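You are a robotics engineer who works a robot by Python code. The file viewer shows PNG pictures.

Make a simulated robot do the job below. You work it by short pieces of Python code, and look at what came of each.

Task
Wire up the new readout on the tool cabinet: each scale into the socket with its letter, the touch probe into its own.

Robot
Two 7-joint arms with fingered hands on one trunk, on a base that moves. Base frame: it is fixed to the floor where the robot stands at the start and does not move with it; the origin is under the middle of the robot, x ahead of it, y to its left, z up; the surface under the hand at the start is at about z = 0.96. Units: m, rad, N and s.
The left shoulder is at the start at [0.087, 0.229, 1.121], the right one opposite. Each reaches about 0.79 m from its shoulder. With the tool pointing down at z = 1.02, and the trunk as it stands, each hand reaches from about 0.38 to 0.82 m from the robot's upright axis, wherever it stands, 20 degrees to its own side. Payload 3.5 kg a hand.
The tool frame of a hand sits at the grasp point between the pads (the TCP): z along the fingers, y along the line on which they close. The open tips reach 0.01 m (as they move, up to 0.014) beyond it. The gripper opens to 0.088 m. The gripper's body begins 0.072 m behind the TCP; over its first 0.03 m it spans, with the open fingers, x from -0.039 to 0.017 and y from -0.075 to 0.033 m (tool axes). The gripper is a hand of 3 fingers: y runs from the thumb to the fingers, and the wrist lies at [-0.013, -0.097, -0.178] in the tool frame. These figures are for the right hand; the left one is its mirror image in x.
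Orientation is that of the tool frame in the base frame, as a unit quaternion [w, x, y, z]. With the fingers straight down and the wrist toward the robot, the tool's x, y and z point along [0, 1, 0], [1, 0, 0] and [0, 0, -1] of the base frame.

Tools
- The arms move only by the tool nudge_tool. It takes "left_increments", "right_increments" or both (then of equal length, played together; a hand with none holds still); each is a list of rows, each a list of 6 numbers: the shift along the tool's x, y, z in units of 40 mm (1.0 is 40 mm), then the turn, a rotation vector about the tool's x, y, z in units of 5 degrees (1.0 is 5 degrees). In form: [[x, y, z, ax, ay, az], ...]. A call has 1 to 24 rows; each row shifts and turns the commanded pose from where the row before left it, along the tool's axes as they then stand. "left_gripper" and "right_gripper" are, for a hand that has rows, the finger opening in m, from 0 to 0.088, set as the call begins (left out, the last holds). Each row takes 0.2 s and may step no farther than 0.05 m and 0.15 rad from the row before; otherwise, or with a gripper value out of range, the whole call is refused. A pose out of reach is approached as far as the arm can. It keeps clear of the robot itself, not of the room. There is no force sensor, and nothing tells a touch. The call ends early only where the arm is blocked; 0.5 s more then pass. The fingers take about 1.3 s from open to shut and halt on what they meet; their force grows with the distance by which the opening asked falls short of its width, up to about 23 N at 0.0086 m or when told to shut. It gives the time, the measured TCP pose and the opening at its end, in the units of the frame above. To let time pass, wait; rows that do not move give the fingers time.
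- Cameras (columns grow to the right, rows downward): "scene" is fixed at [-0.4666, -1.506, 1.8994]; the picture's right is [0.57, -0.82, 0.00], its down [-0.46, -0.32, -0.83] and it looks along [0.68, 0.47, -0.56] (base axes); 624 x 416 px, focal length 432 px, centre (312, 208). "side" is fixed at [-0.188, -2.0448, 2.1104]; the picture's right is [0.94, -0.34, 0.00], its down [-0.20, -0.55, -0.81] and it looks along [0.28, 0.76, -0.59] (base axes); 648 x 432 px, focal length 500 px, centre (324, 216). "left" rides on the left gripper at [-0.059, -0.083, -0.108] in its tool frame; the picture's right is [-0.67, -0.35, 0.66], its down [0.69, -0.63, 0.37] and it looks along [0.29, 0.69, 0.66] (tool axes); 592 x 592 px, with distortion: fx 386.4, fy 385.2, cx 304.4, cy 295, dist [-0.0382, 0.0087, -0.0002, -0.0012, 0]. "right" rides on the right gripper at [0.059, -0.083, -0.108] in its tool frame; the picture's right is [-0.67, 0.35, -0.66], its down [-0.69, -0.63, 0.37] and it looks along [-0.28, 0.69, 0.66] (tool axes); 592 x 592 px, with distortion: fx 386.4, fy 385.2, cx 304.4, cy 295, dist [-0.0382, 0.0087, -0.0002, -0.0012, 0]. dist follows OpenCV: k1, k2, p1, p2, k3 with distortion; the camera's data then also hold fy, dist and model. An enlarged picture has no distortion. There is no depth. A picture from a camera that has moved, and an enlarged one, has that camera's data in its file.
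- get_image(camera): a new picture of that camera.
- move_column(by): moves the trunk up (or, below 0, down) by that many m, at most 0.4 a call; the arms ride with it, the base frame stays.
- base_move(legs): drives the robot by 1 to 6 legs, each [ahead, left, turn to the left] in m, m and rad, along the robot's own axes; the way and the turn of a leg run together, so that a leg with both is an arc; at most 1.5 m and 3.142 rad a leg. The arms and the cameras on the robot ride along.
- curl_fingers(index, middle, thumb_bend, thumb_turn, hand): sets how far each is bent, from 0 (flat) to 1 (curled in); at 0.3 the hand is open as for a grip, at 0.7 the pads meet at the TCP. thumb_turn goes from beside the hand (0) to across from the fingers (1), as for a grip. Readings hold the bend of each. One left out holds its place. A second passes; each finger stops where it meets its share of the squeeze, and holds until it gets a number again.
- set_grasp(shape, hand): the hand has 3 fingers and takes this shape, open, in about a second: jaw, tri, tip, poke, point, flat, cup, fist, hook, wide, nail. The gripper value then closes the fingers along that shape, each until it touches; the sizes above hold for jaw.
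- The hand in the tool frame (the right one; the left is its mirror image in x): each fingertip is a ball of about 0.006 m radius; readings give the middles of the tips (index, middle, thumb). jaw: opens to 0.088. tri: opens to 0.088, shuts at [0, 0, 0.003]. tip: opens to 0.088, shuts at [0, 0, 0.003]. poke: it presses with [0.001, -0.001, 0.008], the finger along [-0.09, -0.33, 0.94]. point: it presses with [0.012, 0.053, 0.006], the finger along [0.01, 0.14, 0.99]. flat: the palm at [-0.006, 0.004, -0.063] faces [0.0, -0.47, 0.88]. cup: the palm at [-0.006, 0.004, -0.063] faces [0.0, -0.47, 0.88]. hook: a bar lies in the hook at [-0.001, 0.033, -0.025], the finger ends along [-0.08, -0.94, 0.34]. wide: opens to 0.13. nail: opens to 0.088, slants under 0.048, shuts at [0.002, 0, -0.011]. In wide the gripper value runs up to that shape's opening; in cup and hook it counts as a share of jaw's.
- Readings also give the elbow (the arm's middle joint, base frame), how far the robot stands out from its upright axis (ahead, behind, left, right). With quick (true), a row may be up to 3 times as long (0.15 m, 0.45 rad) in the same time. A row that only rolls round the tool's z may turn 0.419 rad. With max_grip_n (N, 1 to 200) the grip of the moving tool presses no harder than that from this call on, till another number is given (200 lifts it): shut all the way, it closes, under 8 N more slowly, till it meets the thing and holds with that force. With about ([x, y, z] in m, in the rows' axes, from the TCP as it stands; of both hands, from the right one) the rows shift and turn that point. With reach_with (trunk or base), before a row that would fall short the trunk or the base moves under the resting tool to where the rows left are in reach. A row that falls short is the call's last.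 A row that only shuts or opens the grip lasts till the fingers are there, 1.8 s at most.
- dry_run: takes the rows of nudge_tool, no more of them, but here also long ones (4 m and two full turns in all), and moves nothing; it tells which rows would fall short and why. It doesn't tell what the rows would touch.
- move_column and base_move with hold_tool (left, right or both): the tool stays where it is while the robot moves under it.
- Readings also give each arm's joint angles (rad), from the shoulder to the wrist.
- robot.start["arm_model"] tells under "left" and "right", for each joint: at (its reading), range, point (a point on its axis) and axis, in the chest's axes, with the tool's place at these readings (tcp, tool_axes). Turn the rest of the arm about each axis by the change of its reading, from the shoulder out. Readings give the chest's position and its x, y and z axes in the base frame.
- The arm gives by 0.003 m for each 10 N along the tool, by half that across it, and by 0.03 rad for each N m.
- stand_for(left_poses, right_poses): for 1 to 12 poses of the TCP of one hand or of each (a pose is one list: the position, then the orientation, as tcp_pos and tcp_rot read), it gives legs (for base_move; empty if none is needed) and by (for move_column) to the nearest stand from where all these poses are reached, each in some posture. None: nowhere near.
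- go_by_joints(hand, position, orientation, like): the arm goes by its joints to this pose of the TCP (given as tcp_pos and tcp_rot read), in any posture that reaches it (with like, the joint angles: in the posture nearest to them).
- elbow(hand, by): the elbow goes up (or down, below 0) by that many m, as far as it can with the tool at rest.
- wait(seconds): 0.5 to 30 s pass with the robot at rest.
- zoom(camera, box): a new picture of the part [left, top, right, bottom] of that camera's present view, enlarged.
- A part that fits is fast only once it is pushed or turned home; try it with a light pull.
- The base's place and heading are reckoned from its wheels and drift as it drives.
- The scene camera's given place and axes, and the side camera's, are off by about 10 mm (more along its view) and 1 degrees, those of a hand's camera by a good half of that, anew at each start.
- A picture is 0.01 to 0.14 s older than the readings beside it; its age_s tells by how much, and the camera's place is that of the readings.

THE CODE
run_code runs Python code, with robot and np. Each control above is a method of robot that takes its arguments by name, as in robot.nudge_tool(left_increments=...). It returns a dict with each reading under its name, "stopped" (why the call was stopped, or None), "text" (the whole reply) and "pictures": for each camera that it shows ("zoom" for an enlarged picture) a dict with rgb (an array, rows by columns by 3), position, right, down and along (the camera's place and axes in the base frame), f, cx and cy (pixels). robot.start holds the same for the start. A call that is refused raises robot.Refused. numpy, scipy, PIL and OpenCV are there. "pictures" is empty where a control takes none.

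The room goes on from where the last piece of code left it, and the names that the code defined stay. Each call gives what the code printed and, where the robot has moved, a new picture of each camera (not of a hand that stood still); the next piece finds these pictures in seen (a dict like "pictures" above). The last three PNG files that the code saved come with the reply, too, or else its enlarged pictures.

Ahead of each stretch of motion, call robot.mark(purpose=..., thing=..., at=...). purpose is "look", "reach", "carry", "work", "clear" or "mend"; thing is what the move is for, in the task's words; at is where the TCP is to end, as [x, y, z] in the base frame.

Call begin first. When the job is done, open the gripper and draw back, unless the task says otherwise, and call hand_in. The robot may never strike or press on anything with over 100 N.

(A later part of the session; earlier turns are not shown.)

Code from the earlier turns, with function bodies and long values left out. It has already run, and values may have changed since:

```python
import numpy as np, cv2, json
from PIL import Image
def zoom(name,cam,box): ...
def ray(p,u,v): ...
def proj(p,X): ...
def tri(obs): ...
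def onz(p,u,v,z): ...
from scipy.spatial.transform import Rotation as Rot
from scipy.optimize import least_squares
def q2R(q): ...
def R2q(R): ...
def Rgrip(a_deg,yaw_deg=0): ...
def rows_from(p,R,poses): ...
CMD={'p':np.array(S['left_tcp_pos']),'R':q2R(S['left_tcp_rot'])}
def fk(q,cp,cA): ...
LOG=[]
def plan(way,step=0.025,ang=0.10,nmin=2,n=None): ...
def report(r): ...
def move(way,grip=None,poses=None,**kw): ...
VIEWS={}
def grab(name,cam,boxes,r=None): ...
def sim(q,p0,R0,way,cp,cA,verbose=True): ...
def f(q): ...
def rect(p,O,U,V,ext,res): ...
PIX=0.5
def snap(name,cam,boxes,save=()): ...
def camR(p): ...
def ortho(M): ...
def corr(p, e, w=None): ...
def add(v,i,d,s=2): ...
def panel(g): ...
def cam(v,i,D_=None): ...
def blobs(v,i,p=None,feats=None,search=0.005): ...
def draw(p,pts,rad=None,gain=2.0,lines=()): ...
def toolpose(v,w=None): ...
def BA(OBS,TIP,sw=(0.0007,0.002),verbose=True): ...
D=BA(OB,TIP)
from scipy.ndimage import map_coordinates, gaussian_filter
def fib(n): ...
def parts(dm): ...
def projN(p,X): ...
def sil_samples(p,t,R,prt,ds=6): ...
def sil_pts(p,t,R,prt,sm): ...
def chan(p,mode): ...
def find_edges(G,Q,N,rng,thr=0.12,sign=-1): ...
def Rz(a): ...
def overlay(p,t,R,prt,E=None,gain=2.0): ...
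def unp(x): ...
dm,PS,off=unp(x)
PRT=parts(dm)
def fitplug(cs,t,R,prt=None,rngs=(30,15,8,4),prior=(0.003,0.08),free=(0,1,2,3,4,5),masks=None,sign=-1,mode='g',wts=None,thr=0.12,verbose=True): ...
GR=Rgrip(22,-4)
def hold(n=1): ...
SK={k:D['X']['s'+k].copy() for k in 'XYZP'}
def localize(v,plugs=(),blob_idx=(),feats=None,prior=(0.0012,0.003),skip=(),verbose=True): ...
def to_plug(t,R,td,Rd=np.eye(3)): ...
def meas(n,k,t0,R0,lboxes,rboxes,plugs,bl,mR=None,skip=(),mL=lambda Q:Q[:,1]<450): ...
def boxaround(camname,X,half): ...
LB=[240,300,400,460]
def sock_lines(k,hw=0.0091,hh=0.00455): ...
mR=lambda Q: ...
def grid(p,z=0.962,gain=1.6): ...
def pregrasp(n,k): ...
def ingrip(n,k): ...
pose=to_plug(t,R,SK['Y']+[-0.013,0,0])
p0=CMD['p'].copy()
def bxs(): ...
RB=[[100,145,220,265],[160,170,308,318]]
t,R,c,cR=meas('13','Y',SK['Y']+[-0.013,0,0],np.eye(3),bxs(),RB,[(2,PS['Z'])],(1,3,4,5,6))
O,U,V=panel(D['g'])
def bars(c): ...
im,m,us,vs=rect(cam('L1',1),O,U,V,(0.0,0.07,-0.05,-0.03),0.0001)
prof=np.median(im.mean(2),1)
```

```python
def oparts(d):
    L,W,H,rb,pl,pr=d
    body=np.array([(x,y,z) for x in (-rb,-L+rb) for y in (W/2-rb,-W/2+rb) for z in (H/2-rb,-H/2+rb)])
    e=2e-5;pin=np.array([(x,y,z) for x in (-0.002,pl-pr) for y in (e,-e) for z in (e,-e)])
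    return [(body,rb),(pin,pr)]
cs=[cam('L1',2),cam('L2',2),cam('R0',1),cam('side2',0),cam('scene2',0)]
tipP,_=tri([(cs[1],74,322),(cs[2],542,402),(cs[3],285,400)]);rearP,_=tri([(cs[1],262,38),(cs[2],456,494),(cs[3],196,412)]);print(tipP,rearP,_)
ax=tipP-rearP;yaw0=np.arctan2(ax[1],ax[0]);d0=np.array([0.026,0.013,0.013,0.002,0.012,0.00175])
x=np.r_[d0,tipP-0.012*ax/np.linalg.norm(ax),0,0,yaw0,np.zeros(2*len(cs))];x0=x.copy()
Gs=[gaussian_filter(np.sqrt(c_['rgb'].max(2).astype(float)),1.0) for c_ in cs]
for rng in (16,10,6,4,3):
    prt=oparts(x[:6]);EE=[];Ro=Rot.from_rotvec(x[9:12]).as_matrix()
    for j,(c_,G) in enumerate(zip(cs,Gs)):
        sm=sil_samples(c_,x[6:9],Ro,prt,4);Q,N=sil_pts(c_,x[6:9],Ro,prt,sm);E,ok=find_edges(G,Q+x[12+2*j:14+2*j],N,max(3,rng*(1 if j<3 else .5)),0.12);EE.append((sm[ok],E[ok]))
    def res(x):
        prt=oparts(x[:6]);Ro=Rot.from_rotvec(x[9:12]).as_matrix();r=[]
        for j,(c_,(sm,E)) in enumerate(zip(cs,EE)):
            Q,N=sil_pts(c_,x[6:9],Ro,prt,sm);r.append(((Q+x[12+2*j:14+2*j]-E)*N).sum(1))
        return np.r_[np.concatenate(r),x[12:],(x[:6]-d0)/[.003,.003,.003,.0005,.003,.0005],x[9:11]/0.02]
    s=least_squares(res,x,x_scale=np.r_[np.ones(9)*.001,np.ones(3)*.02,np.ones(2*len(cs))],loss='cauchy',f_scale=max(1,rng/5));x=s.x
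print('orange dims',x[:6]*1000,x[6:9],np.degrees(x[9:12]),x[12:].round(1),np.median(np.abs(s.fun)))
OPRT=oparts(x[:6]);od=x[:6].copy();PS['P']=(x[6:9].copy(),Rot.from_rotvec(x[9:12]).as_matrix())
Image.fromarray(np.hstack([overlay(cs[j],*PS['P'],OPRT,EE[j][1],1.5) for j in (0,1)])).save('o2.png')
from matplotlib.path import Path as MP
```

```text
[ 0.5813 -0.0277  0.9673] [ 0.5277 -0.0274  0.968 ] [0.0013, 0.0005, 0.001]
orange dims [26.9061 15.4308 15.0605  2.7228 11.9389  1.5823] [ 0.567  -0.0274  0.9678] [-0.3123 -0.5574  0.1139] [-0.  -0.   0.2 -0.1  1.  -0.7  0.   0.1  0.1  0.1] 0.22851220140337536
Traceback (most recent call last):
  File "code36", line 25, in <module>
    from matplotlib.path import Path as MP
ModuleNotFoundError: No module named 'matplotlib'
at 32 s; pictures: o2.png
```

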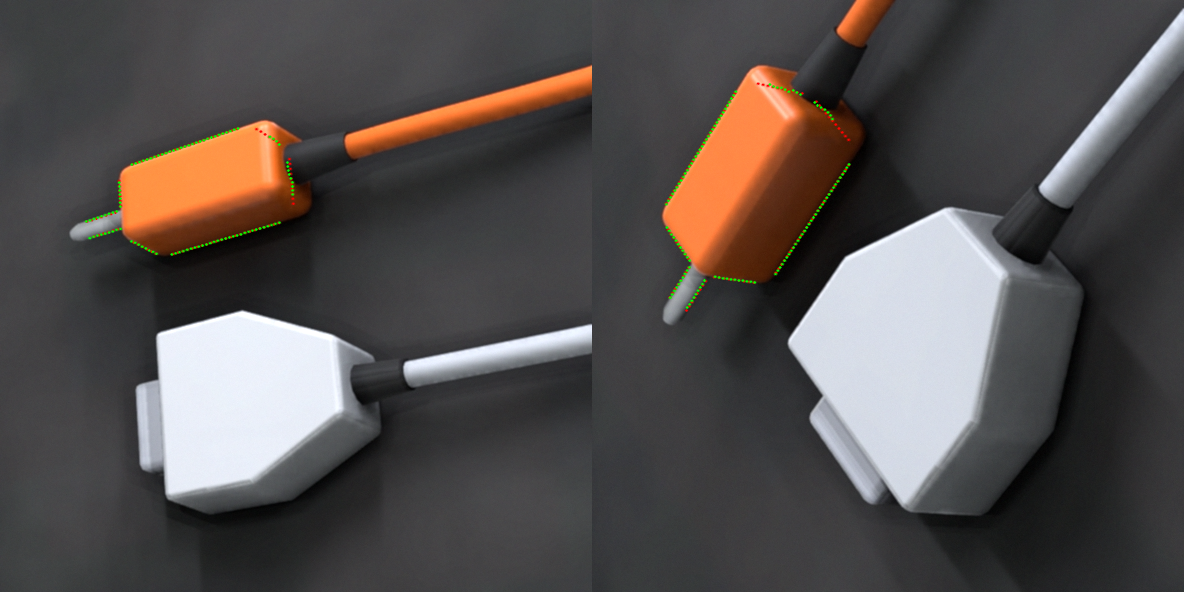

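```python
d0=np.array([0.0315,0.015,0.015,0.0025,0.0142,0.0016]);x[:6]=d0;x[12:]=0
for rng in (10,6,4,3):
    prt=oparts(x[:6]);EE=[];Ro=Rot.from_rotvec(x[9:12]).as_matrix()
    for j,(c_,G) in enumerate(zip(cs,Gs)):
        sm=sil_samples(c_,x[6:9],Ro,prt,4);Q,N=sil_pts(c_,x[6:9],Ro,prt,sm);E,ok=find_edges(G,Q+x[12+2*j:14+2*j],N,max(3,rng*(1 if j<3 else .5)),0.12);EE.append((sm[ok],E[ok]))
    s=least_squares(res,x,x_scale=np.r_[np.ones(9)*.001,np.ones(3)*.02,np.ones(2*len(cs))],loss='cauchy',f_scale=max(1,rng/5));x=s.x
print('orange dims',x[:6]*1000,x[6:9],np.degrees(x[9:12]),x[12:].round(1),np.median(np.abs(s.fun)))
OPRT=oparts(x[:6]);od=x[:6].copy();PS['P']=(x[6:9].copy(),Rot.from_rotvec(x[9:12]).as_matrix())
Image.fromarray(np.hstack([overlay(cs[j],*PS['P'],OPRT,EE[j][1],1.5) for j in (0,1)])).save('o2.png')
HAND=np.array([(-5,260),(60,240),(150,222),(185,235),(262,266),(310,312),(338,345),(374,362),(370,430),(370,467),(337,494),(290,507),(235,523),(205,509),(150,494),(85,460),(-5,590)],np.float32)
def rectlines(u0,u1,v0,v1):  # dark inside; normal (rotated direction) points to the bright side
    C=[(u0,v0),(u1,v0),(u1,v1),(u0,v1)];Nn=[(0,-1),(1,0),(0,1),(-1,0)]
    return [(np.array(C[i]),np.array(C[(i+1)%4]),np.array(Nn[i],float)) for i in range(4)]
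LN=[]
for v0,v1 in ((.04625,.0621),(.0653,.08105),(.08415,.100)): LN+=rectlines(-.00085,.107,v0,v1)
for k in range(3): LN+=rectlines(k*D['g'][4]-.00908,k*D['g'][4]+.00908,-.00453,.00453)
LN.append((np.array([-0.03,-.03885]),np.array([0.205,-.03885]),np.array([0,1.])))
LP=[];LT=[];LNn=[]
for a,b,n in LN:
    l=np.linalg.norm(b-a)
    for s_ in np.arange(0.0008,l-0.0006,0.001): q=a+(b-a)*s_/l;LP.append(O+q[0]*U+q[1]*V);LT.append(((b-a)[0]*U+(b-a)[1]*V)/l);LNn.append(n[0]*U+n[1]*V)
LP,LT,LNn=map(np.array,(LP,LT,LNn))
def linepts(c,idx):
    Q,_=projN(c,LP[idx]);T=projN(c,LP[idx]+1e-4*LT[idx])[0]-Q;Nn=projN(c,LP[idx]+1e-4*LNn[idx])[0]-Q
    N=np.c_[T[:,1],-T[:,0]]/np.linalg.norm(T,axis=1)[:,None];return Q,N*np.sign((N*Nn).sum(1))[:,None]
def localize2(v,zi,objs=(),hand=HAND,prior=(0.0012,0.003),show=True):
    Vw=VIEWS[v];w=np.zeros(6);e=D['e'][Vw['cam']];Gs={i:chan(Vw['z'][i],'g') for i in set(zi)|{o[0] for o in objs}}
    for rng in (4,2.5,1.5,1):
        cf=corr(Vw['full'],e,w);uv=np.array([proj(cf,X) for X in LP]);vis=np.array([cv2.pointPolygonTest(hand,(float(a),float(b)),False)<0 for a,b in uv]);LL=[];EE=[]
        for i in zi:
            c=corr(Vw['z'][i],e,w);idx=np.where(vis)[0];Q,N=linepts(c,idx);E,ok=find_edges(Gs[i],Q,N,max(3,rng*c['f']/386),0.2,1);LL.append((idx[ok],E[ok]))
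        for i,(t,R),prt in objs:
            c=corr(Vw['z'][i],e,w);sm=sil_samples(c,t,R,prt);Q,N=sil_pts(c,t,R,prt,sm);E,ok=find_edges(Gs[i],Q,N,max(3,rng*c['f']/386),0.06);EE.append((sm[ok],E[ok]))
        def res(w):
            r=[w[:3]/prior[0],w[3:]/prior[1]]
            for i,(idx,E) in zip(zi,LL):
                if len(idx): Q,N=linepts(corr(Vw['z'][i],e,w),idx);r.append(((Q-E)*N).sum(1)/2)
            for (i,(t,R),prt),(sm,E) in zip(objs,EE):
                if len(sm): Q,N=sil_pts(corr(Vw['z'][i],e,w),t,R,prt,sm);r.append(((Q-E)*N).sum(1)/2)
            return np.concatenate(r)
        s=least_squares(res,w,x_scale=0.001,loss='cauchy',f_scale=max(0.7,rng/2));w=s.x
    D['w'][v]=w
    print(v,'w',(w*1000).round(2),'sd',(np.sqrt(np.diag(np.linalg.inv(s.jac.T@s.jac)))*1000).round(2),'n',[len(l[0]) for l in LL],[len(l[0]) for l in EE],'med px',(np.median(np.abs(s.fun[6:]))*2).round(2))
    if show:
        ims=[]
        for i,(idx,E) in zip(zi,LL):
            c=corr(Vw['z'][i],e,w);im=np.clip(c['rgb']*2.0,0,255).astype(np.uint8)
            for q in linepts(c,np.arange(len(LP)))[0]:
                if np.abs(q).max()<2000: cv2.circle(im,tuple(int(x*16) for x in q-PIX),16,(255,0,0),-1,cv2.LINE_AA,4)
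            for q in E: cv2.circle(im,tuple(int(x*16) for x in q-PIX),16,(0,255,0),-1,cv2.LINE_AA,4)
            ims.append(im)
        for (i,(t,R),prt),(sm,E) in zip(objs,EE): ims.append(overlay(corr(Vw['z'][i],e,w),t,R,prt,E))
        Image.fromarray(np.hstack([cv2.resize(i_,(400,400),interpolation=cv2.INTER_AREA) for i_ in ims])).save('o3.png')
snap('L13','left',[LB,[20,432,180,592],[190,300,290,400],[340,430,480,570],boxaround('left',PS['P'][0]-[.01,0,0],50)])
localize2('L13',(1,2,3),[(4,PS['P'],OPRT)])
c=cam('L13',0);mL=lambda Q:(Q[:,1]<470)&~((Q[:,0]<200)&(Q[:,1]>335))
t1,R1,E=fitplug([c],SK['Y']+[-0.014,0,0],np.eye(3),rngs=(30,20,12,6,4),thr=0.05,masks=[mL])
print((t1-SK['Y'])*1000)
Image.fromarray(np.hstack([overlay(c,t1,R1,PRT,E[0],2.0),overlay(cR,t1,R1,PRT,None,2)])).save('o1.png')
```

```text
orange dims [30.1148 15.3524 15.0391  2.6351 14.1424  1.5475] [ 0.5671 -0.0275  0.9677] [-0.2015 -0.3951 -0.0504] [ 0.   0.1  0.1 -0.   0.2 -0.2  0.4 -0.1 -0.3  0. ] 0.028678472407216972
L13 w [ 0.49  2.61 -0.09 -1.71  5.2  -8.77] sd [0.08 0.53 0.06 1.72 1.59 0.61] n [105, 0, 41] [48] med px 0.56
plug [0.6346 0.0857 1.0053] rot deg [ -2.98  13.08 -16.61] n [45] med 0.17 sd [ 0.65  1.07  0.79 17.87  9.75 10.84]
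[-23.609    5.4139   3.1638]
at 32 s; pictures: o2.png, o3.png, o1.png
```

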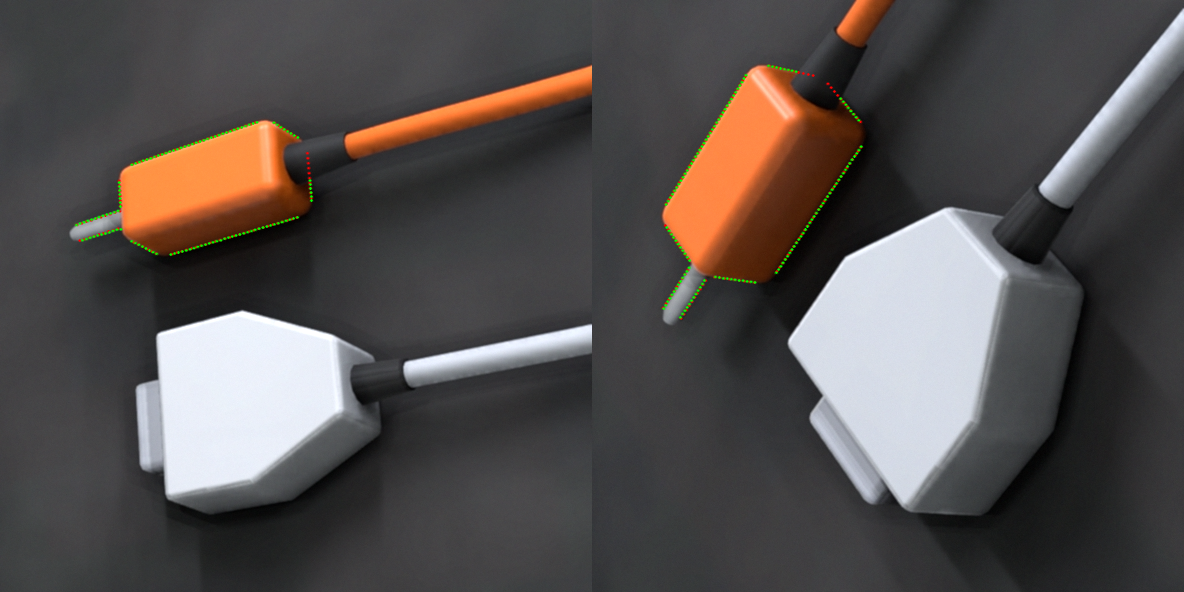

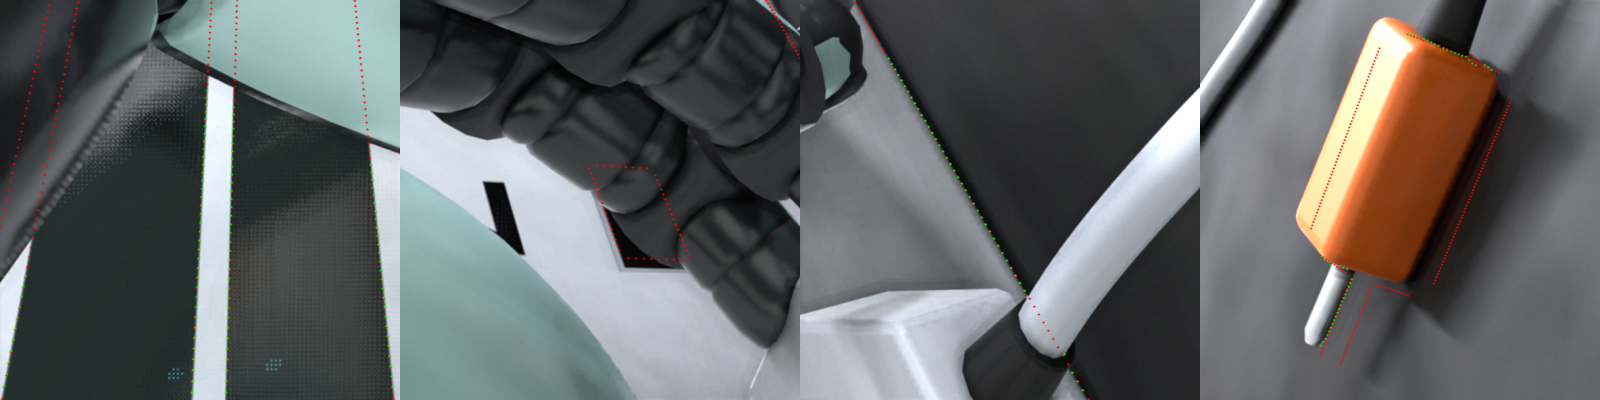

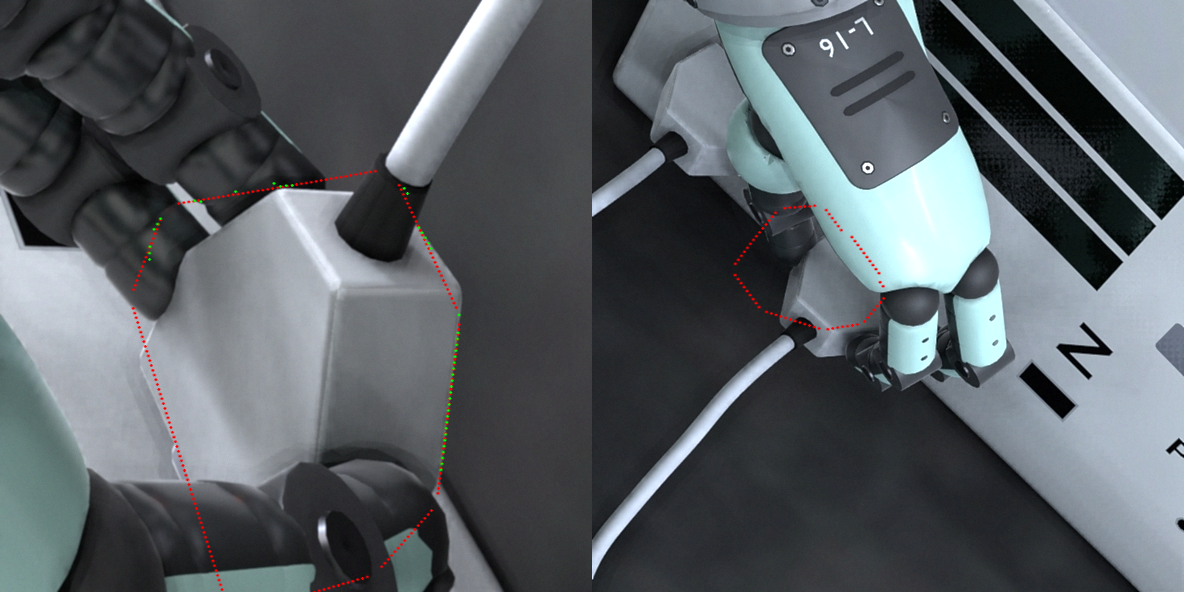

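```python
HAND=np.array([(-5,260),(60,240),(150,222),(185,235),(262,266),(310,312),(338,345),(374,362),(370,430),(370,467),(337,494),(290,507),(235,523),(205,509),(150,494),(85,460),(-5,590),(-5,400),(150,340),(200,348),(232,378),(258,428),(288,426),(278,392),(262,368),(249,364),(240,352),(222,341),(160,326),(150,338),(-5,398)],np.float32)
localize2('L13',(1,2,3))
def carried(vfrom,t,R,vto):
    a,A=toolpose(vfrom,D['w'].get(vfrom));b,B=toolpose(vto,D['w'].get(vto));M=B@A.T;return b+M@(t-a),M@R
t12,R12=ingrip_=(np.array([0.5601,0.0189,0.9694]),Rot.from_rotvec(np.radians([1.35,-0.83,2.24])).as_matrix())
ti,Ri=carried('L12',t12,R12,'L13');print(ti)
c=cam('L13',0);mL=lambda Q:(Q[:,1]<470)&~((Q[:,0]<200)&(Q[:,1]>335))
t1,R1,E=fitplug([c],ti,Ri,rngs=(12,8,6,4),thr=0.05,masks=[mL],prior=(0.001,0.03))
t1,R1,E=fitplug([c],t1,R1,rngs=(5,4),thr=0.05,sign=0,masks=[lambda Q:Q[:,1]<470])
print((t1-SK['Y'])*1000)
mR=lambda Q:(Q[:,0]<255)&(Q[:,1]>250)&~((Q[:,0]<228)&(Q[:,1]>322))
t2,R2,E=fitplug([c,cR],t1,R1,rngs=(8,6,4),thr=0.05,sign=0,masks=[lambda Q:Q[:,1]<470,mR],wts=[1,2]);print((t2-SK['Y'])*1000)
Image.fromarray(np.hstack([overlay(c,t2,R2,PRT,E[0],2.0),overlay(cR,t2,R2,PRT,E[1],2)])).save('o1.png')
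```

```text
L13 w [ 0.75  0.   -0.14  0.01  5.44 -0.06] sd [0.11 1.2  0.06 1.66 1.59 2.4 ] n [103, 0, 41] [] med px 0.25
[0.6464 0.0797 0.999 ]
plug [0.6462 0.0792 0.9988] rot deg [-0.39  0.08  0.2 ] n [83] med 0.18 sd [ 0.31  0.41  0.35  9.61 11.17  8.5 ]
plug [0.6461 0.0796 0.999 ] rot deg [ 0.01 -0.14  0.89] n [107] med 0.26 sd [0.26 0.28 0.23 6.36 5.44 4.85]
[-12.121   -0.7117  -3.1634]
plug [0.6461 0.0796 0.999 ] rot deg [ 0.06 -0.15  0.88] n [107, 16] med 0.3 sd [0.05 0.07 0.07 3.97 3.4  3.69]
[-12.1602  -0.6717  -3.1223]
at 32 s; pictures: o3.png, o1.png
```

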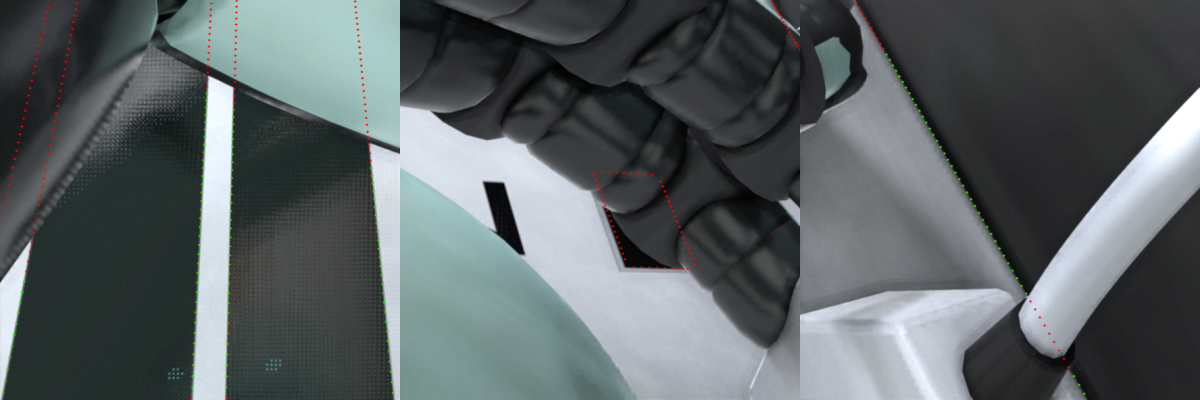

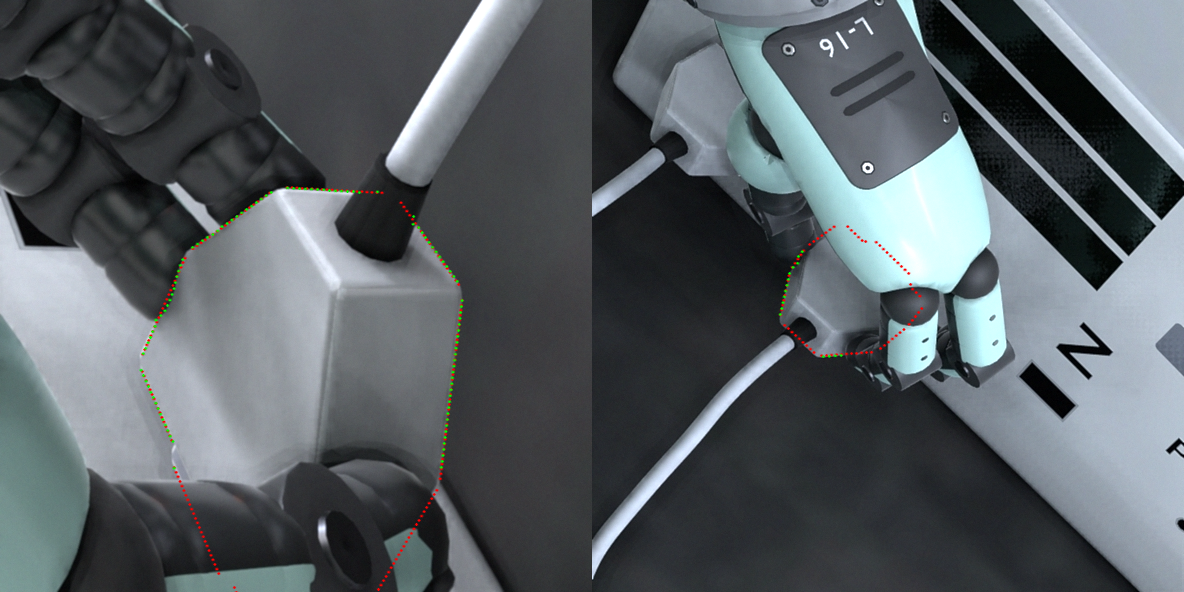

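```python
t,R=t2,R2
r=move([to_plug(t,R,SK['Y']+[-0.0088,0,0])],n=3)
def meas2(n,k,prev,t,R,lb,rb,mR,prt=None,mL0=None,mL=lambda Q:Q[:,1]<470,objs=(),ti=None):
    v='L'+n;snap(v,'left',lb);localize2(v,range(1,len(lb)-len(objs)),objs)
    ti0,Ri=carried(prev,t,R,v);ti=ti0 if ti is None else ti;c=cam(v,0)
    t1,R1,E=fitplug([c],ti,Ri,prt,rngs=(16,10,6,4),thr=0.05,masks=[mL0 or (lambda Q:(Q[:,1]<470)&~((Q[:,0]<200)&(Q[:,1]>335)))],prior=(0.001,0.03),verbose=False)
    t1,R1,E=fitplug([c],t1,R1,prt,rngs=(5,4),thr=0.05,sign=0,masks=[mL])
    v2='R'+n;snap(v2,'right',rb);localize(v2,(),range(len(rb)),skip=('mZ','mY','mX'),verbose=False);cR=cam(v2,0)
    uv=proj(cR,t1+R1@[-0.032,0,0]);m=(lambda Q:mR(Q-uv))
    t2,R2,E=fitplug([c,cR],t1,R1,prt,rngs=(8,6,4),thr=0.05,sign=0,masks=[mL,m],wts=[1,2])
    tt,TR=toolpose(v,D['w'][v]);print('tool',tt,'tool-cmd',((tt-CMD['p'])*1000).round(1),'tips in plug frame',((tt+np.array(LOG[-1]['left_fingertips'])@TR.T-t2)@R2*1000).round(1).tolist())
    print('face - socket mm: left only',((t1-SK[k])*1000).round(2),'both',((t2-SK[k])*1000).round(2))
    Image.fromarray(np.hstack([overlay(c,t2,R2,prt or PRT,E[0],2.0),overlay(cR,t2,R2,prt or PRT,E[1],2)])).save('o1.png')
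    return t2,R2
mRY=lambda d:(d[:,0]<42)&(d[:,1]>-75)&~((d[:,0]<16)&(d[:,1]>-3))
LBY=[LB,[20,432,180,592],[190,300,290,400],[340,430,480,570]]
t,R=meas2('14','Y','L13',t,R,LBY,RB,mRY)
```

```text
t 32.5 stopped None tcp [0.6322 0.0799 1.0055] err mm [-0.9 -0.3 -0.3] rot err deg [ 0.07 -0.08  0.31] w 0.0212
 elbow [0.3622, 0.3642, 1.1393] q [1.709, 0.909, -1.192, 1.309, 2.354, -1.204, -0.791] chest [0.0359, -0.0006, 1.0966] [0.9784, -0.0001, -0.2065] base [-0.0029, -0.0013, 0.002]
 tips rel [[-5.9, -13.5, -5.3], [7.4, -18.0, 0.7], [3.6, 22.4, -3.1]] bend [0.63, 0.6, 0.56, 1.0]
L14 w [ 0.28  0.   -0.17 -0.42  0.28 -0.59] sd [0.13 1.2  0.07 2.04 2.03 2.67] n [86, 0, 43] [] med px 0.71
plug [0.6494 0.0812 1.0016] rot deg [-0.54 -0.75 -0.  ] n [107] med 0.34 sd [0.26 0.32 0.23 7.52 5.81 4.49]
plug [0.6494 0.0812 1.0015] rot deg [-0.61 -0.8   0.02] n [107, 17] med 0.32 sd [0.05 0.08 0.07 4.46 3.72 3.84]
tool [0.632  0.0787 1.0064] tool-cmd [-1.1 -1.6  0.6] tips in plug frame [[-23.4, -16.0, -0.2], [-10.1, -20.6, 5.5], [-13.8, 19.8, 2.1]]
face - socket mm: left only [-8.84  0.91 -0.58] both [-8.8   0.86 -0.61]
at 33 s; pictures: scene, left, side, o3.png, o1.png
```

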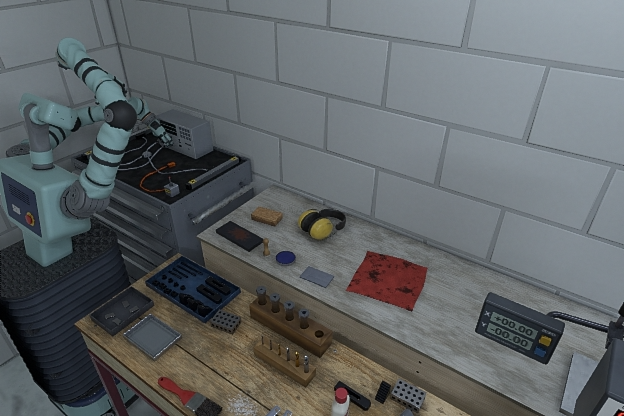

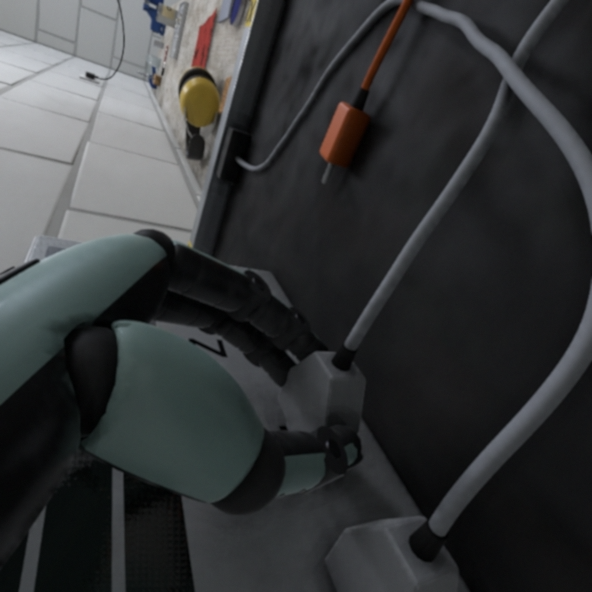

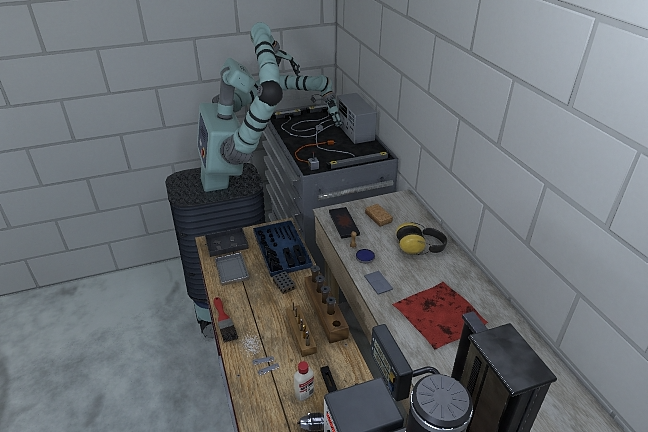

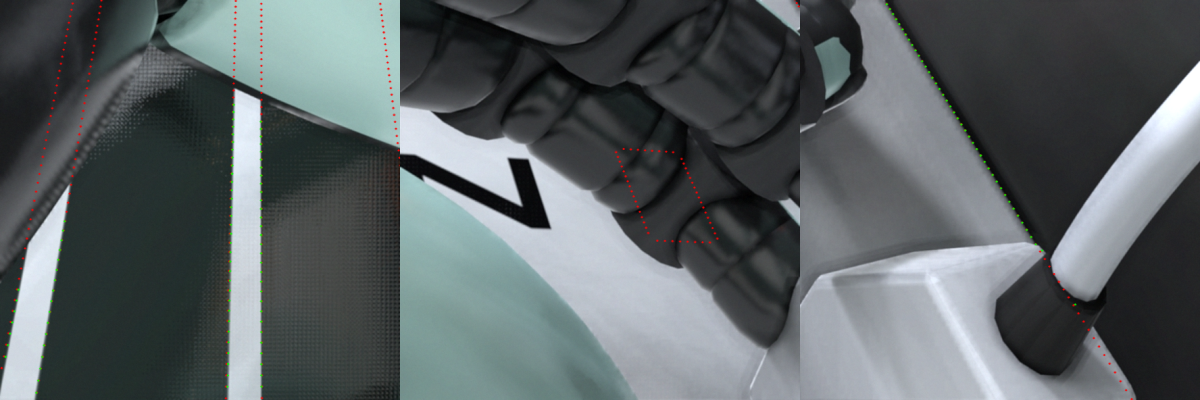

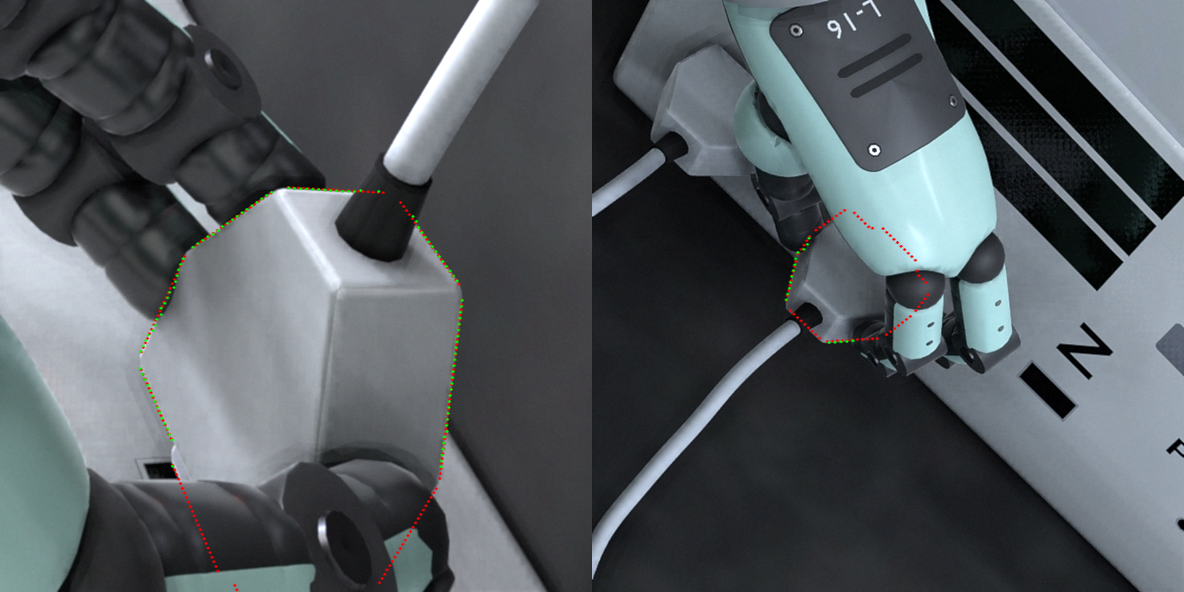

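```python
def corner_check(v,k,t,R,box=(260,385,320,445),prt=None):
    z=robot.zoom(camera='left',box=list(box))['pictures']['zoom'];cz=corr(z,D['e']['left'],D['w'][v])
    q=dict(cz);q['rgb']=draw(cz,[],lines=sock_lines(k),gain=2.2)
    Image.fromarray(np.hstack([overlay(q,t,R,prt or PRT,None,1),np.clip(z['rgb']*2.2,0,255).astype(np.uint8)])).save('o1.png')
    c0=SK[k]+[0,-0.0091,0.00455];print(proj(cz,c0),'px/mm y',proj(cz,c0+[0,.001,0])-proj(cz,c0),'z',proj(cz,c0+[0,0,.001])-proj(cz,c0))
corner_check('L14','Y',t,R)
```

```text
[186.4498 396.9776] px/mm y [ 7.6582 19.2678] z [-21.8293   1.2449]
at 33 s; pictures: o1.png
```

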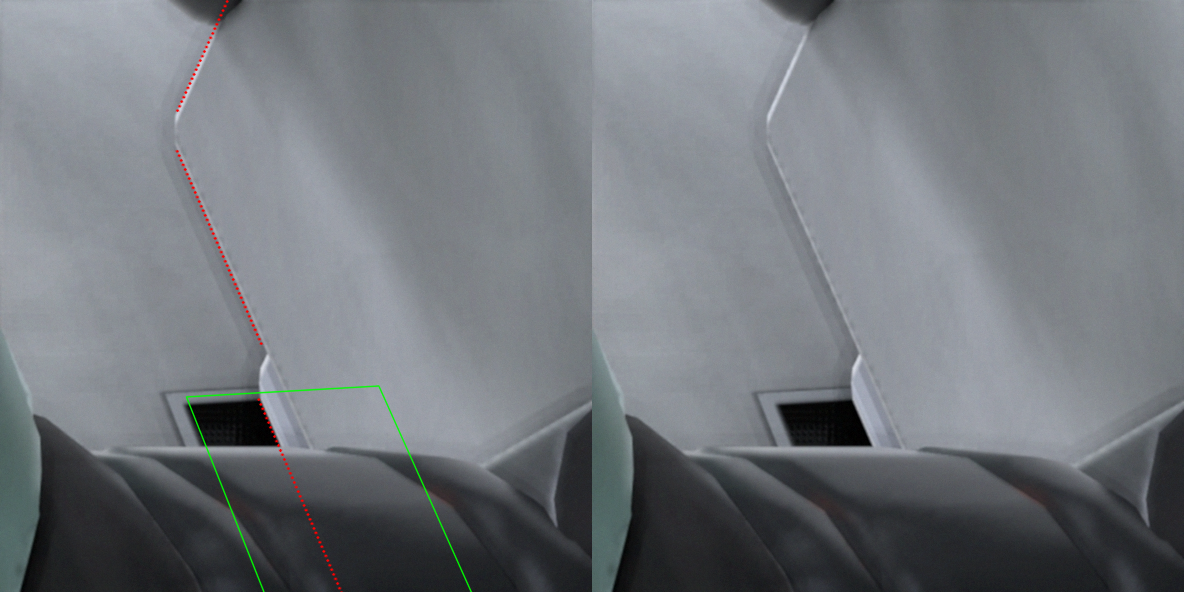

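```python
tgt=SK['Y']+[0,0.0002,0.0001]
robot.mark(purpose='work',thing="Y scale's plug into socket Y",at=[float(v) for v in to_plug(t,R,tgt)[0]])
PUSH=[(-0.0078,0,0),(-0.0058,0,0),(-0.0035,0,0),(-0.001,0.0002,-0.0004),(0.0015,0.0005,-0.001),(0.004,0.0008,-0.0016),(0.0065,0.001,-0.002)]
poses=[to_plug(t,R,tgt+d) for d in PUSH];NEUT=to_plug(t,R,tgt)
r=move(None,poses=poses)
t,R=meas2('15','Y','L14',t,R,[LB,[30,412,210,592],[190,300,290,400],[340,430,480,570]],RB,mRY)
```

```text
t 34.2 stopped None tcp [0.6415 0.0758 1.0072] err mm [-7.  -4.8  2.5] rot err deg [0.03 0.25 0.18] w 0.0201
 elbow [0.3752, 0.3463, 1.1379] q [1.721, 0.848, -1.187, 1.187, 2.396, -1.272, -0.819] chest [0.0316, -0.0008, 1.096] [0.9793, 0.0001, -0.2026] base [-0.0031, -0.0013, 0.002]
 tips rel [[-6.5, -15.9, -5.1], [7.1, -17.0, -0.1], [-1.9, 19.7, -4.3]] bend [0.6, 0.6, 0.57, 0.98]
L15 w [ 1.03  0.    0.5  -0.23  6.63 -0.27] sd [0.12 1.2  0.08 2.25 1.65 2.64] n [86, 0, 33] [] med px 0.22
plug [0.6613 0.0789 1.0012] rot deg [ -6.46 -16.4   18.52] n [79] med 0.54 sd [ 0.36  0.41  0.4  13.84 10.92 14.46]
plug [0.6616 0.0787 1.0008] rot deg [ -7.38 -15.35  17.28] n [82, 13] med 0.69 sd [ 0.22  0.23  0.24  9.94  9.05 14.11]
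tool [0.6416 0.076  1.0078] tool-cmd [-6.8 -4.5  3.1] tips in plug frame [[-29.7, -10.6, 7.6], [-16.3, -16.2, 8.4], [-14.2, 21.7, 10.0]]
face - socket mm: left only [ 3.05 -1.36 -0.96] both [ 3.36 -1.6  -1.28]
at 34 s; pictures: scene, left, side, o3.png, o1.png
```

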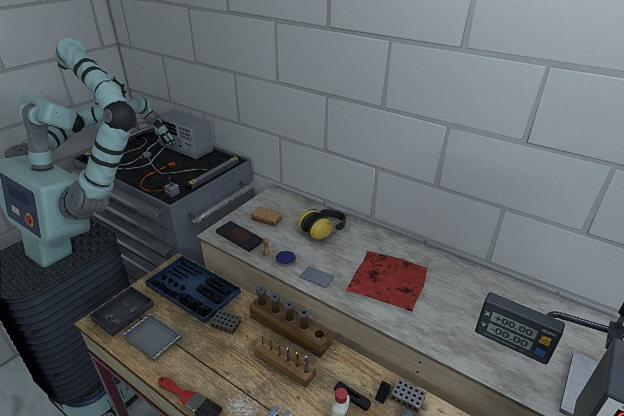

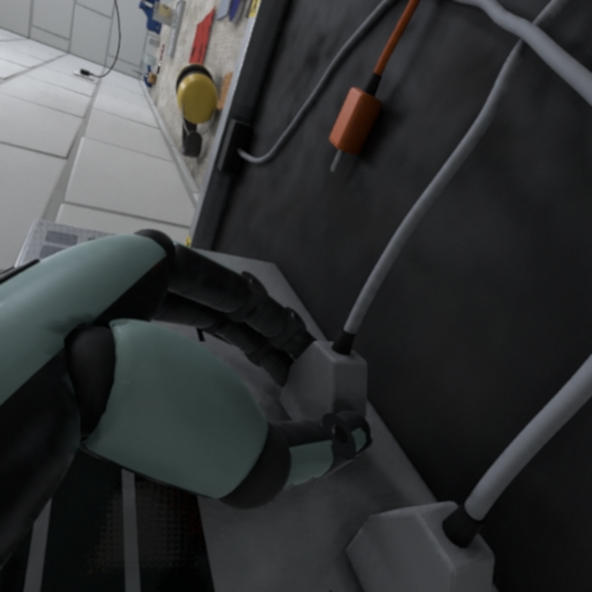

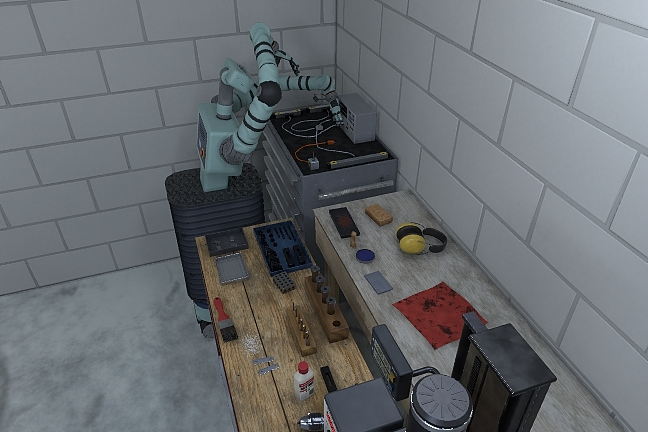

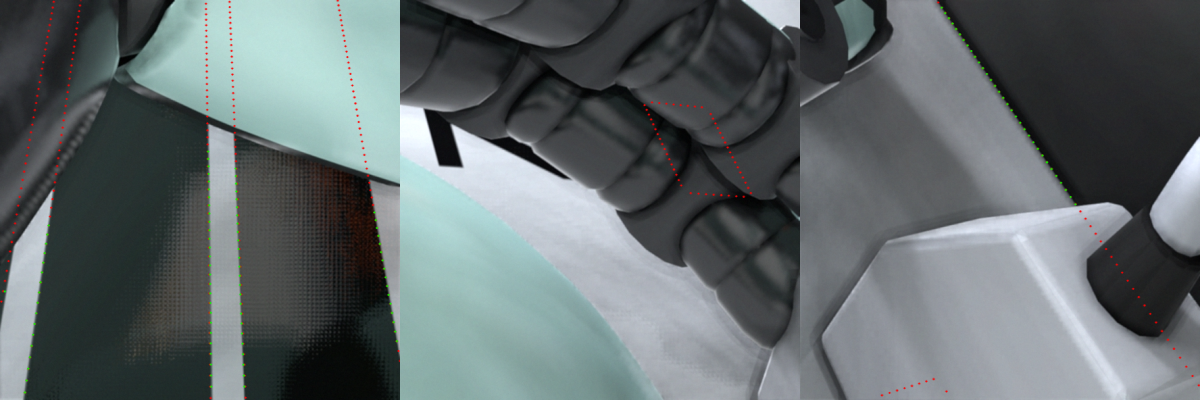

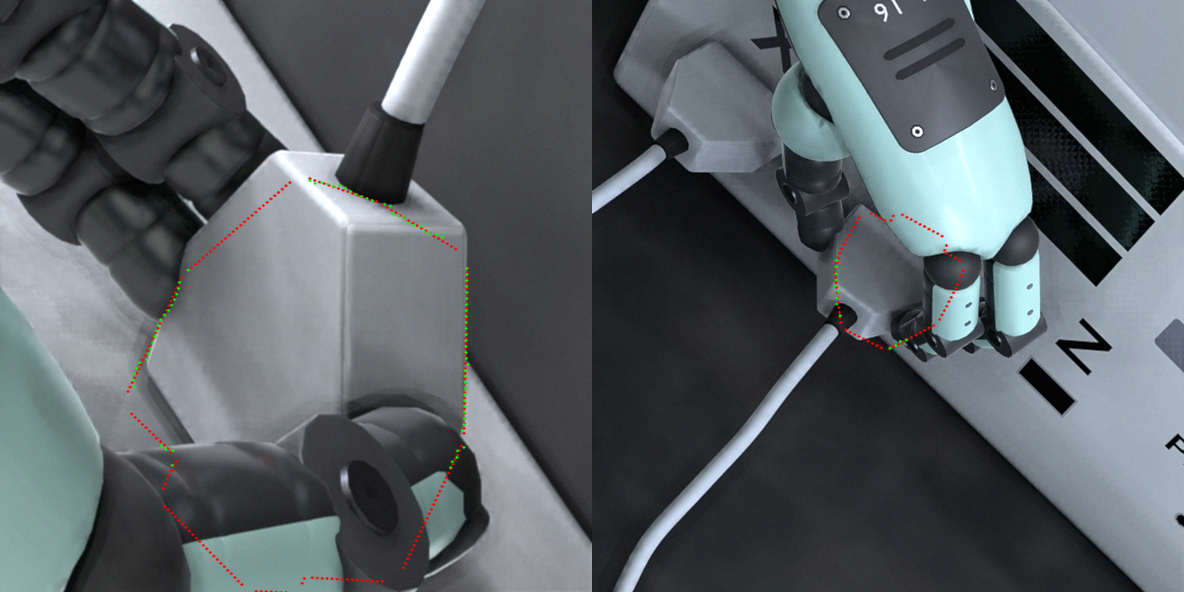

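```python
CORN={'fr':(-0.0005,-0.0155,0.007),'mr':(-0.016,-0.0156,0.007),'rr':(-0.0315,-0.0066,0.007),'rl':(-0.0315,0.0066,0.007),'rlb':(-0.0315,0.0066,-0.007),'rrb':(-0.0315,-0.0066,-0.007),'ml':(-0.016,0.0156,0.007)}
def pnp(obs,t0):
    def f(x): return np.r_[np.concatenate([proj(c,t0+x[:3]+Rot.from_rotvec(x[3:]).apply(CORN[k]))-uv for c,k,uv in obs]),x[:3]/0.003,x[3:]/0.1]
    s=least_squares(f,np.zeros(6),x_scale=[.001]*3+[.02]*3);return t0+s.x[:3],Rot.from_rotvec(s.x[3:]).as_matrix()
c=cam('L15',0);cR=cam('R15',0)
t0,R0_=pnp([(c,'fr',(146,352)),(c,'mr',(187,245)),(c,'rr',(277,154)),(c,'rl',(347,225)),(c,'rlb',(464,230))],SK['Y'])
print(t0,np.degrees(Rot.from_matrix(R0_).as_rotvec()))
t1,R1,E=fitplug([c],t0,R0_,rngs=(8,5,4),thr=0.05,sign=0,masks=[lambda Q:Q[:,1]<430])
uv=proj(cR,t1+R1@[-0.032,0,0])
t,R,E=fitplug([c,cR],t1,R1,rngs=(8,6,4),thr=0.05,sign=0,masks=[lambda Q:Q[:,1]<430,lambda Q:mRY(Q-uv)],wts=[1,2]);print((t-SK['Y'])*1000)
tt,TR=toolpose('L15',D['w']['L15']);print(((tt+np.array(LOG[-1]['left_fingertips'])@TR.T-t)@R*1000).round(1).tolist(),D['w']['R15'],D['w']['R14'])
Image.fromarray(np.hstack([overlay(c,t,R,PRT,E[0],2.0),overlay(cR,t,R,PRT,E[1],2)])).save('o1.png')
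zs=corr(robot.zoom(camera='side',box=[318,110,360,138])['pictures']['zoom'],D['e']['side'])
Image.fromarray(overlay(zs,t,R,PRT,None,1.6)).save('o2.png')
print([(k,(df*1000).round(2)) for k,uv,sz,df in blobs('side',0,zs) if k[0]=='s'],[(k,(df*1000).round(2)) for k,uv,sz,df in blobs('side2',0) if k[0]=='s'])
```

```text
[0.6569 0.0774 1.0007] [-2.9438 -0.5202  8.1049]
plug [0.6554 0.0803 1.0023] rot deg [-1.49  0.4   9.06] n [108] med 0.24 sd [0.2  0.25 0.21 5.8  6.11 5.32]
plug [0.6557 0.0799 1.002 ] rot deg [-1.83 -0.    9.38] n [108, 16] med 0.26 sd [0.05 0.07 0.09 4.78 3.85 3.6 ]
[-2.5517 -0.3736 -0.0949]
[[-23.5, -16.2, 0.1], [-10.3, -19.7, 4.9], [-13.1, 18.1, 1.9]] [-0.0001 -0.0002 -0.0001 -0.0008  0.0004 -0.0013] [-0.0003  0.0003  0.0002 -0.0002  0.0009 -0.0002]
[('sZ', array([-0.38,  0.02])), ('sP', array([-0.02,  0.15]))] [('sX', array([ 0.12, -0.04])), ('sY', array([-0.07, -0.03])), ('sZ', array([-0.22,  0.03])), ('sP', array([0.04, 0.14]))]
at 34 s; pictures: o1.png, o2.png
```

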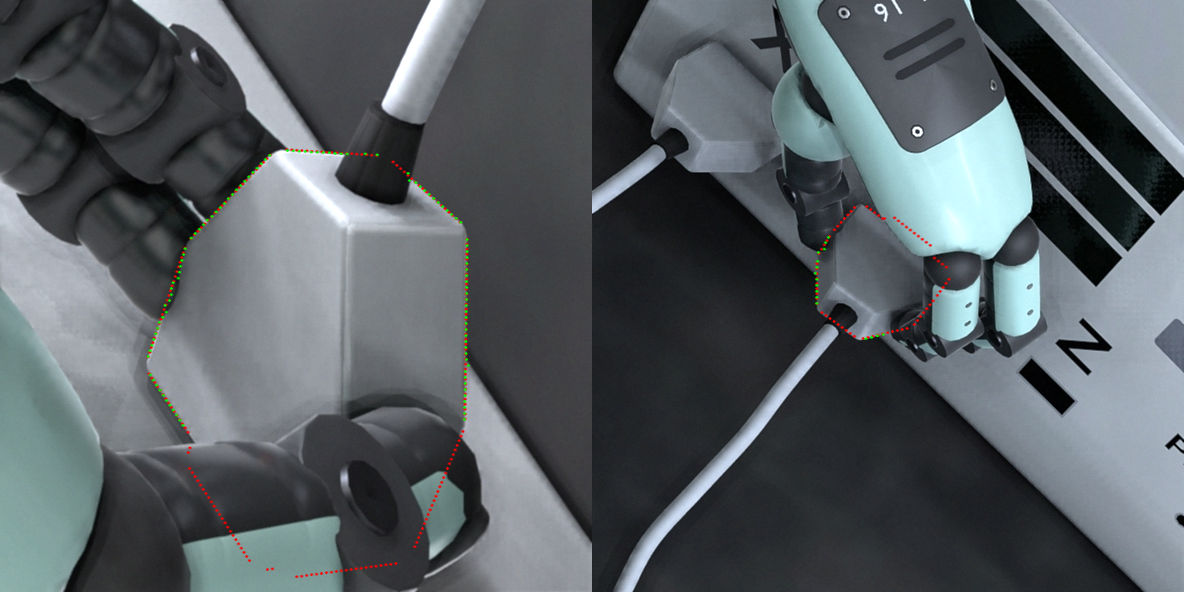

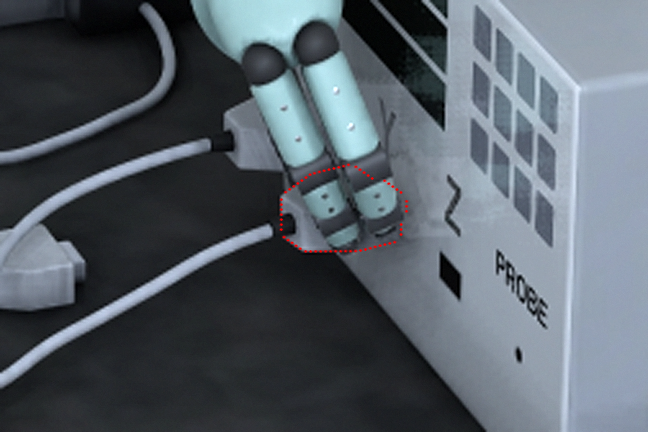

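```python
p0=CMD['p'].copy();R0=CMD['R'].copy()
poses=[(p0+np.array(d),Rz(np.radians(a))@R0) for d,a in (([0,0.0012,0],-1.3),([0.0003,0.0024,0],-2.7),([0.0008,0.0032,0],-4),([0.0014,0.0035,0],-4.5))]
r=move(None,poses=poses)
def meas3(n,k,lb,rb,mR,inits,prt=None,mL=lambda Q:Q[:,1]<425,objs=()):
    v='L'+n;snap(v,'left',lb);localize2(v,range(1,len(lb)-len(objs)),objs,show=False);c=cam(v,0);G=chan(c,'g');best=None;prt=prt or PRT
    for t0,R0 in inits:
        t1,R1,E=fitplug([c],t0,R0,prt,rngs=(14,8,4),thr=0.05,sign=0,masks=[mL],prior=(0.001,0.03),verbose=False)
        Q,N=sil_pts(c,t1,R1,prt,sil_samples(c,t1,R1,prt));E,ok=find_edges(G,Q,N,3,0.15,0);sc=(ok&mL(Q)&(np.linalg.norm(E-Q,axis=1)<1.2)).sum()
        if best is None or sc>best[0]: best=(sc,t1,R1)
    _,t1,R1=best
    t1,R1,E=fitplug([c],t1,R1,prt,rngs=(5,4),thr=0.05,sign=0,masks=[mL])
    v2='R'+n;snap(v2,'right',rb);localize(v2,(),range(len(rb)),skip=('mZ','mY','mX'),verbose=False);cR=cam(v2,0)
    uv=proj(cR,t1+R1@[-0.032,0,0]);m=(lambda Q:mR(Q-uv))
    t2,R2,E=fitplug([c,cR],t1,R1,prt,rngs=(8,6,4),thr=0.05,sign=0,masks=[mL,m],wts=[1,2])
    tt,TR=toolpose(v,D['w'][v]);print('tool',tt,'tool-cmd',((tt-CMD['p'])*1000).round(1),'tips in plug frame',((tt+np.array(LOG[-1]['left_fingertips'])@TR.T-t2)@R2*1000).round(1).tolist())
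    print('face - socket mm: left only',((t1-SK[k])*1000).round(2),'both',((t2-SK[k])*1000).round(2))
    Image.fromarray(np.hstack([overlay(c,t2,R2,prt,E[0],2.0),overlay(cR,t2,R2,prt,E[1],2)])).save('o1.png')
    return t2,R2
def seat_inits(k): return [(SK[k]+[dx,0,0],Rz(np.radians(a))) for dx in (0.0005,-0.0015,-0.0035) for a in (-4,0,4,8)]
LBY=[LB,[30,412,210,592],[190,300,290,400],[340,430,480,570]]
t,R=meas3('16','Y',LBY,RB,mRY,seat_inits('Y'))
```

```text
t 35.3 stopped None tcp [0.6455 0.0798 1.0082] err mm [-4.4 -4.3  3.5] rot err deg [ 0.04 -0.1  -0.11] w 0.0193
 elbow [0.3737, 0.3407, 1.1357] q [1.712, 0.82, -1.154, 1.112, 2.463, -1.365, -0.913] chest [0.0324, -0.0007, 1.0965] [0.9791, 0.0001, -0.2033] base [-0.0029, -0.0013, 0.002]
 tips rel [[-9.3, -15.1, -5.9], [6.9, -19.7, 0.2], [-0.0, 20.0, -4.5]] bend [0.59, 0.59, 0.57, 0.98]
L16 w [  0.05   0.     0.71  -0.34   0.05 -17.26] sd [0.21 1.2  0.09 2.49 1.97 7.34] n [76, 0, 25] [] med px 0.88
plug [0.6582 0.0815 1.0024] rot deg [ 0.34  0.47 -0.7 ] n [107] med 0.37 sd [0.21 0.33 0.24 7.26 5.93 5.1 ]
plug [0.6585 0.0808 1.002 ] rot deg [-0.49 -0.01 -0.57] n [109, 14] med 0.42 sd [0.05 0.09 0.08 4.67 4.19 4.57]
tool [0.645  0.0806 1.0082] tool-cmd [-4.9 -3.5  3.5] tips in plug frame [[-23.0, -15.5, 0.2], [-6.8, -20.2, 6.3], [-13.5, 19.5, 1.8]]
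face - socket mm: left only [-0.06  1.17  0.3 ] both [ 0.32  0.53 -0.11]
at 35 s; pictures: scene, left, side, o1.png
```

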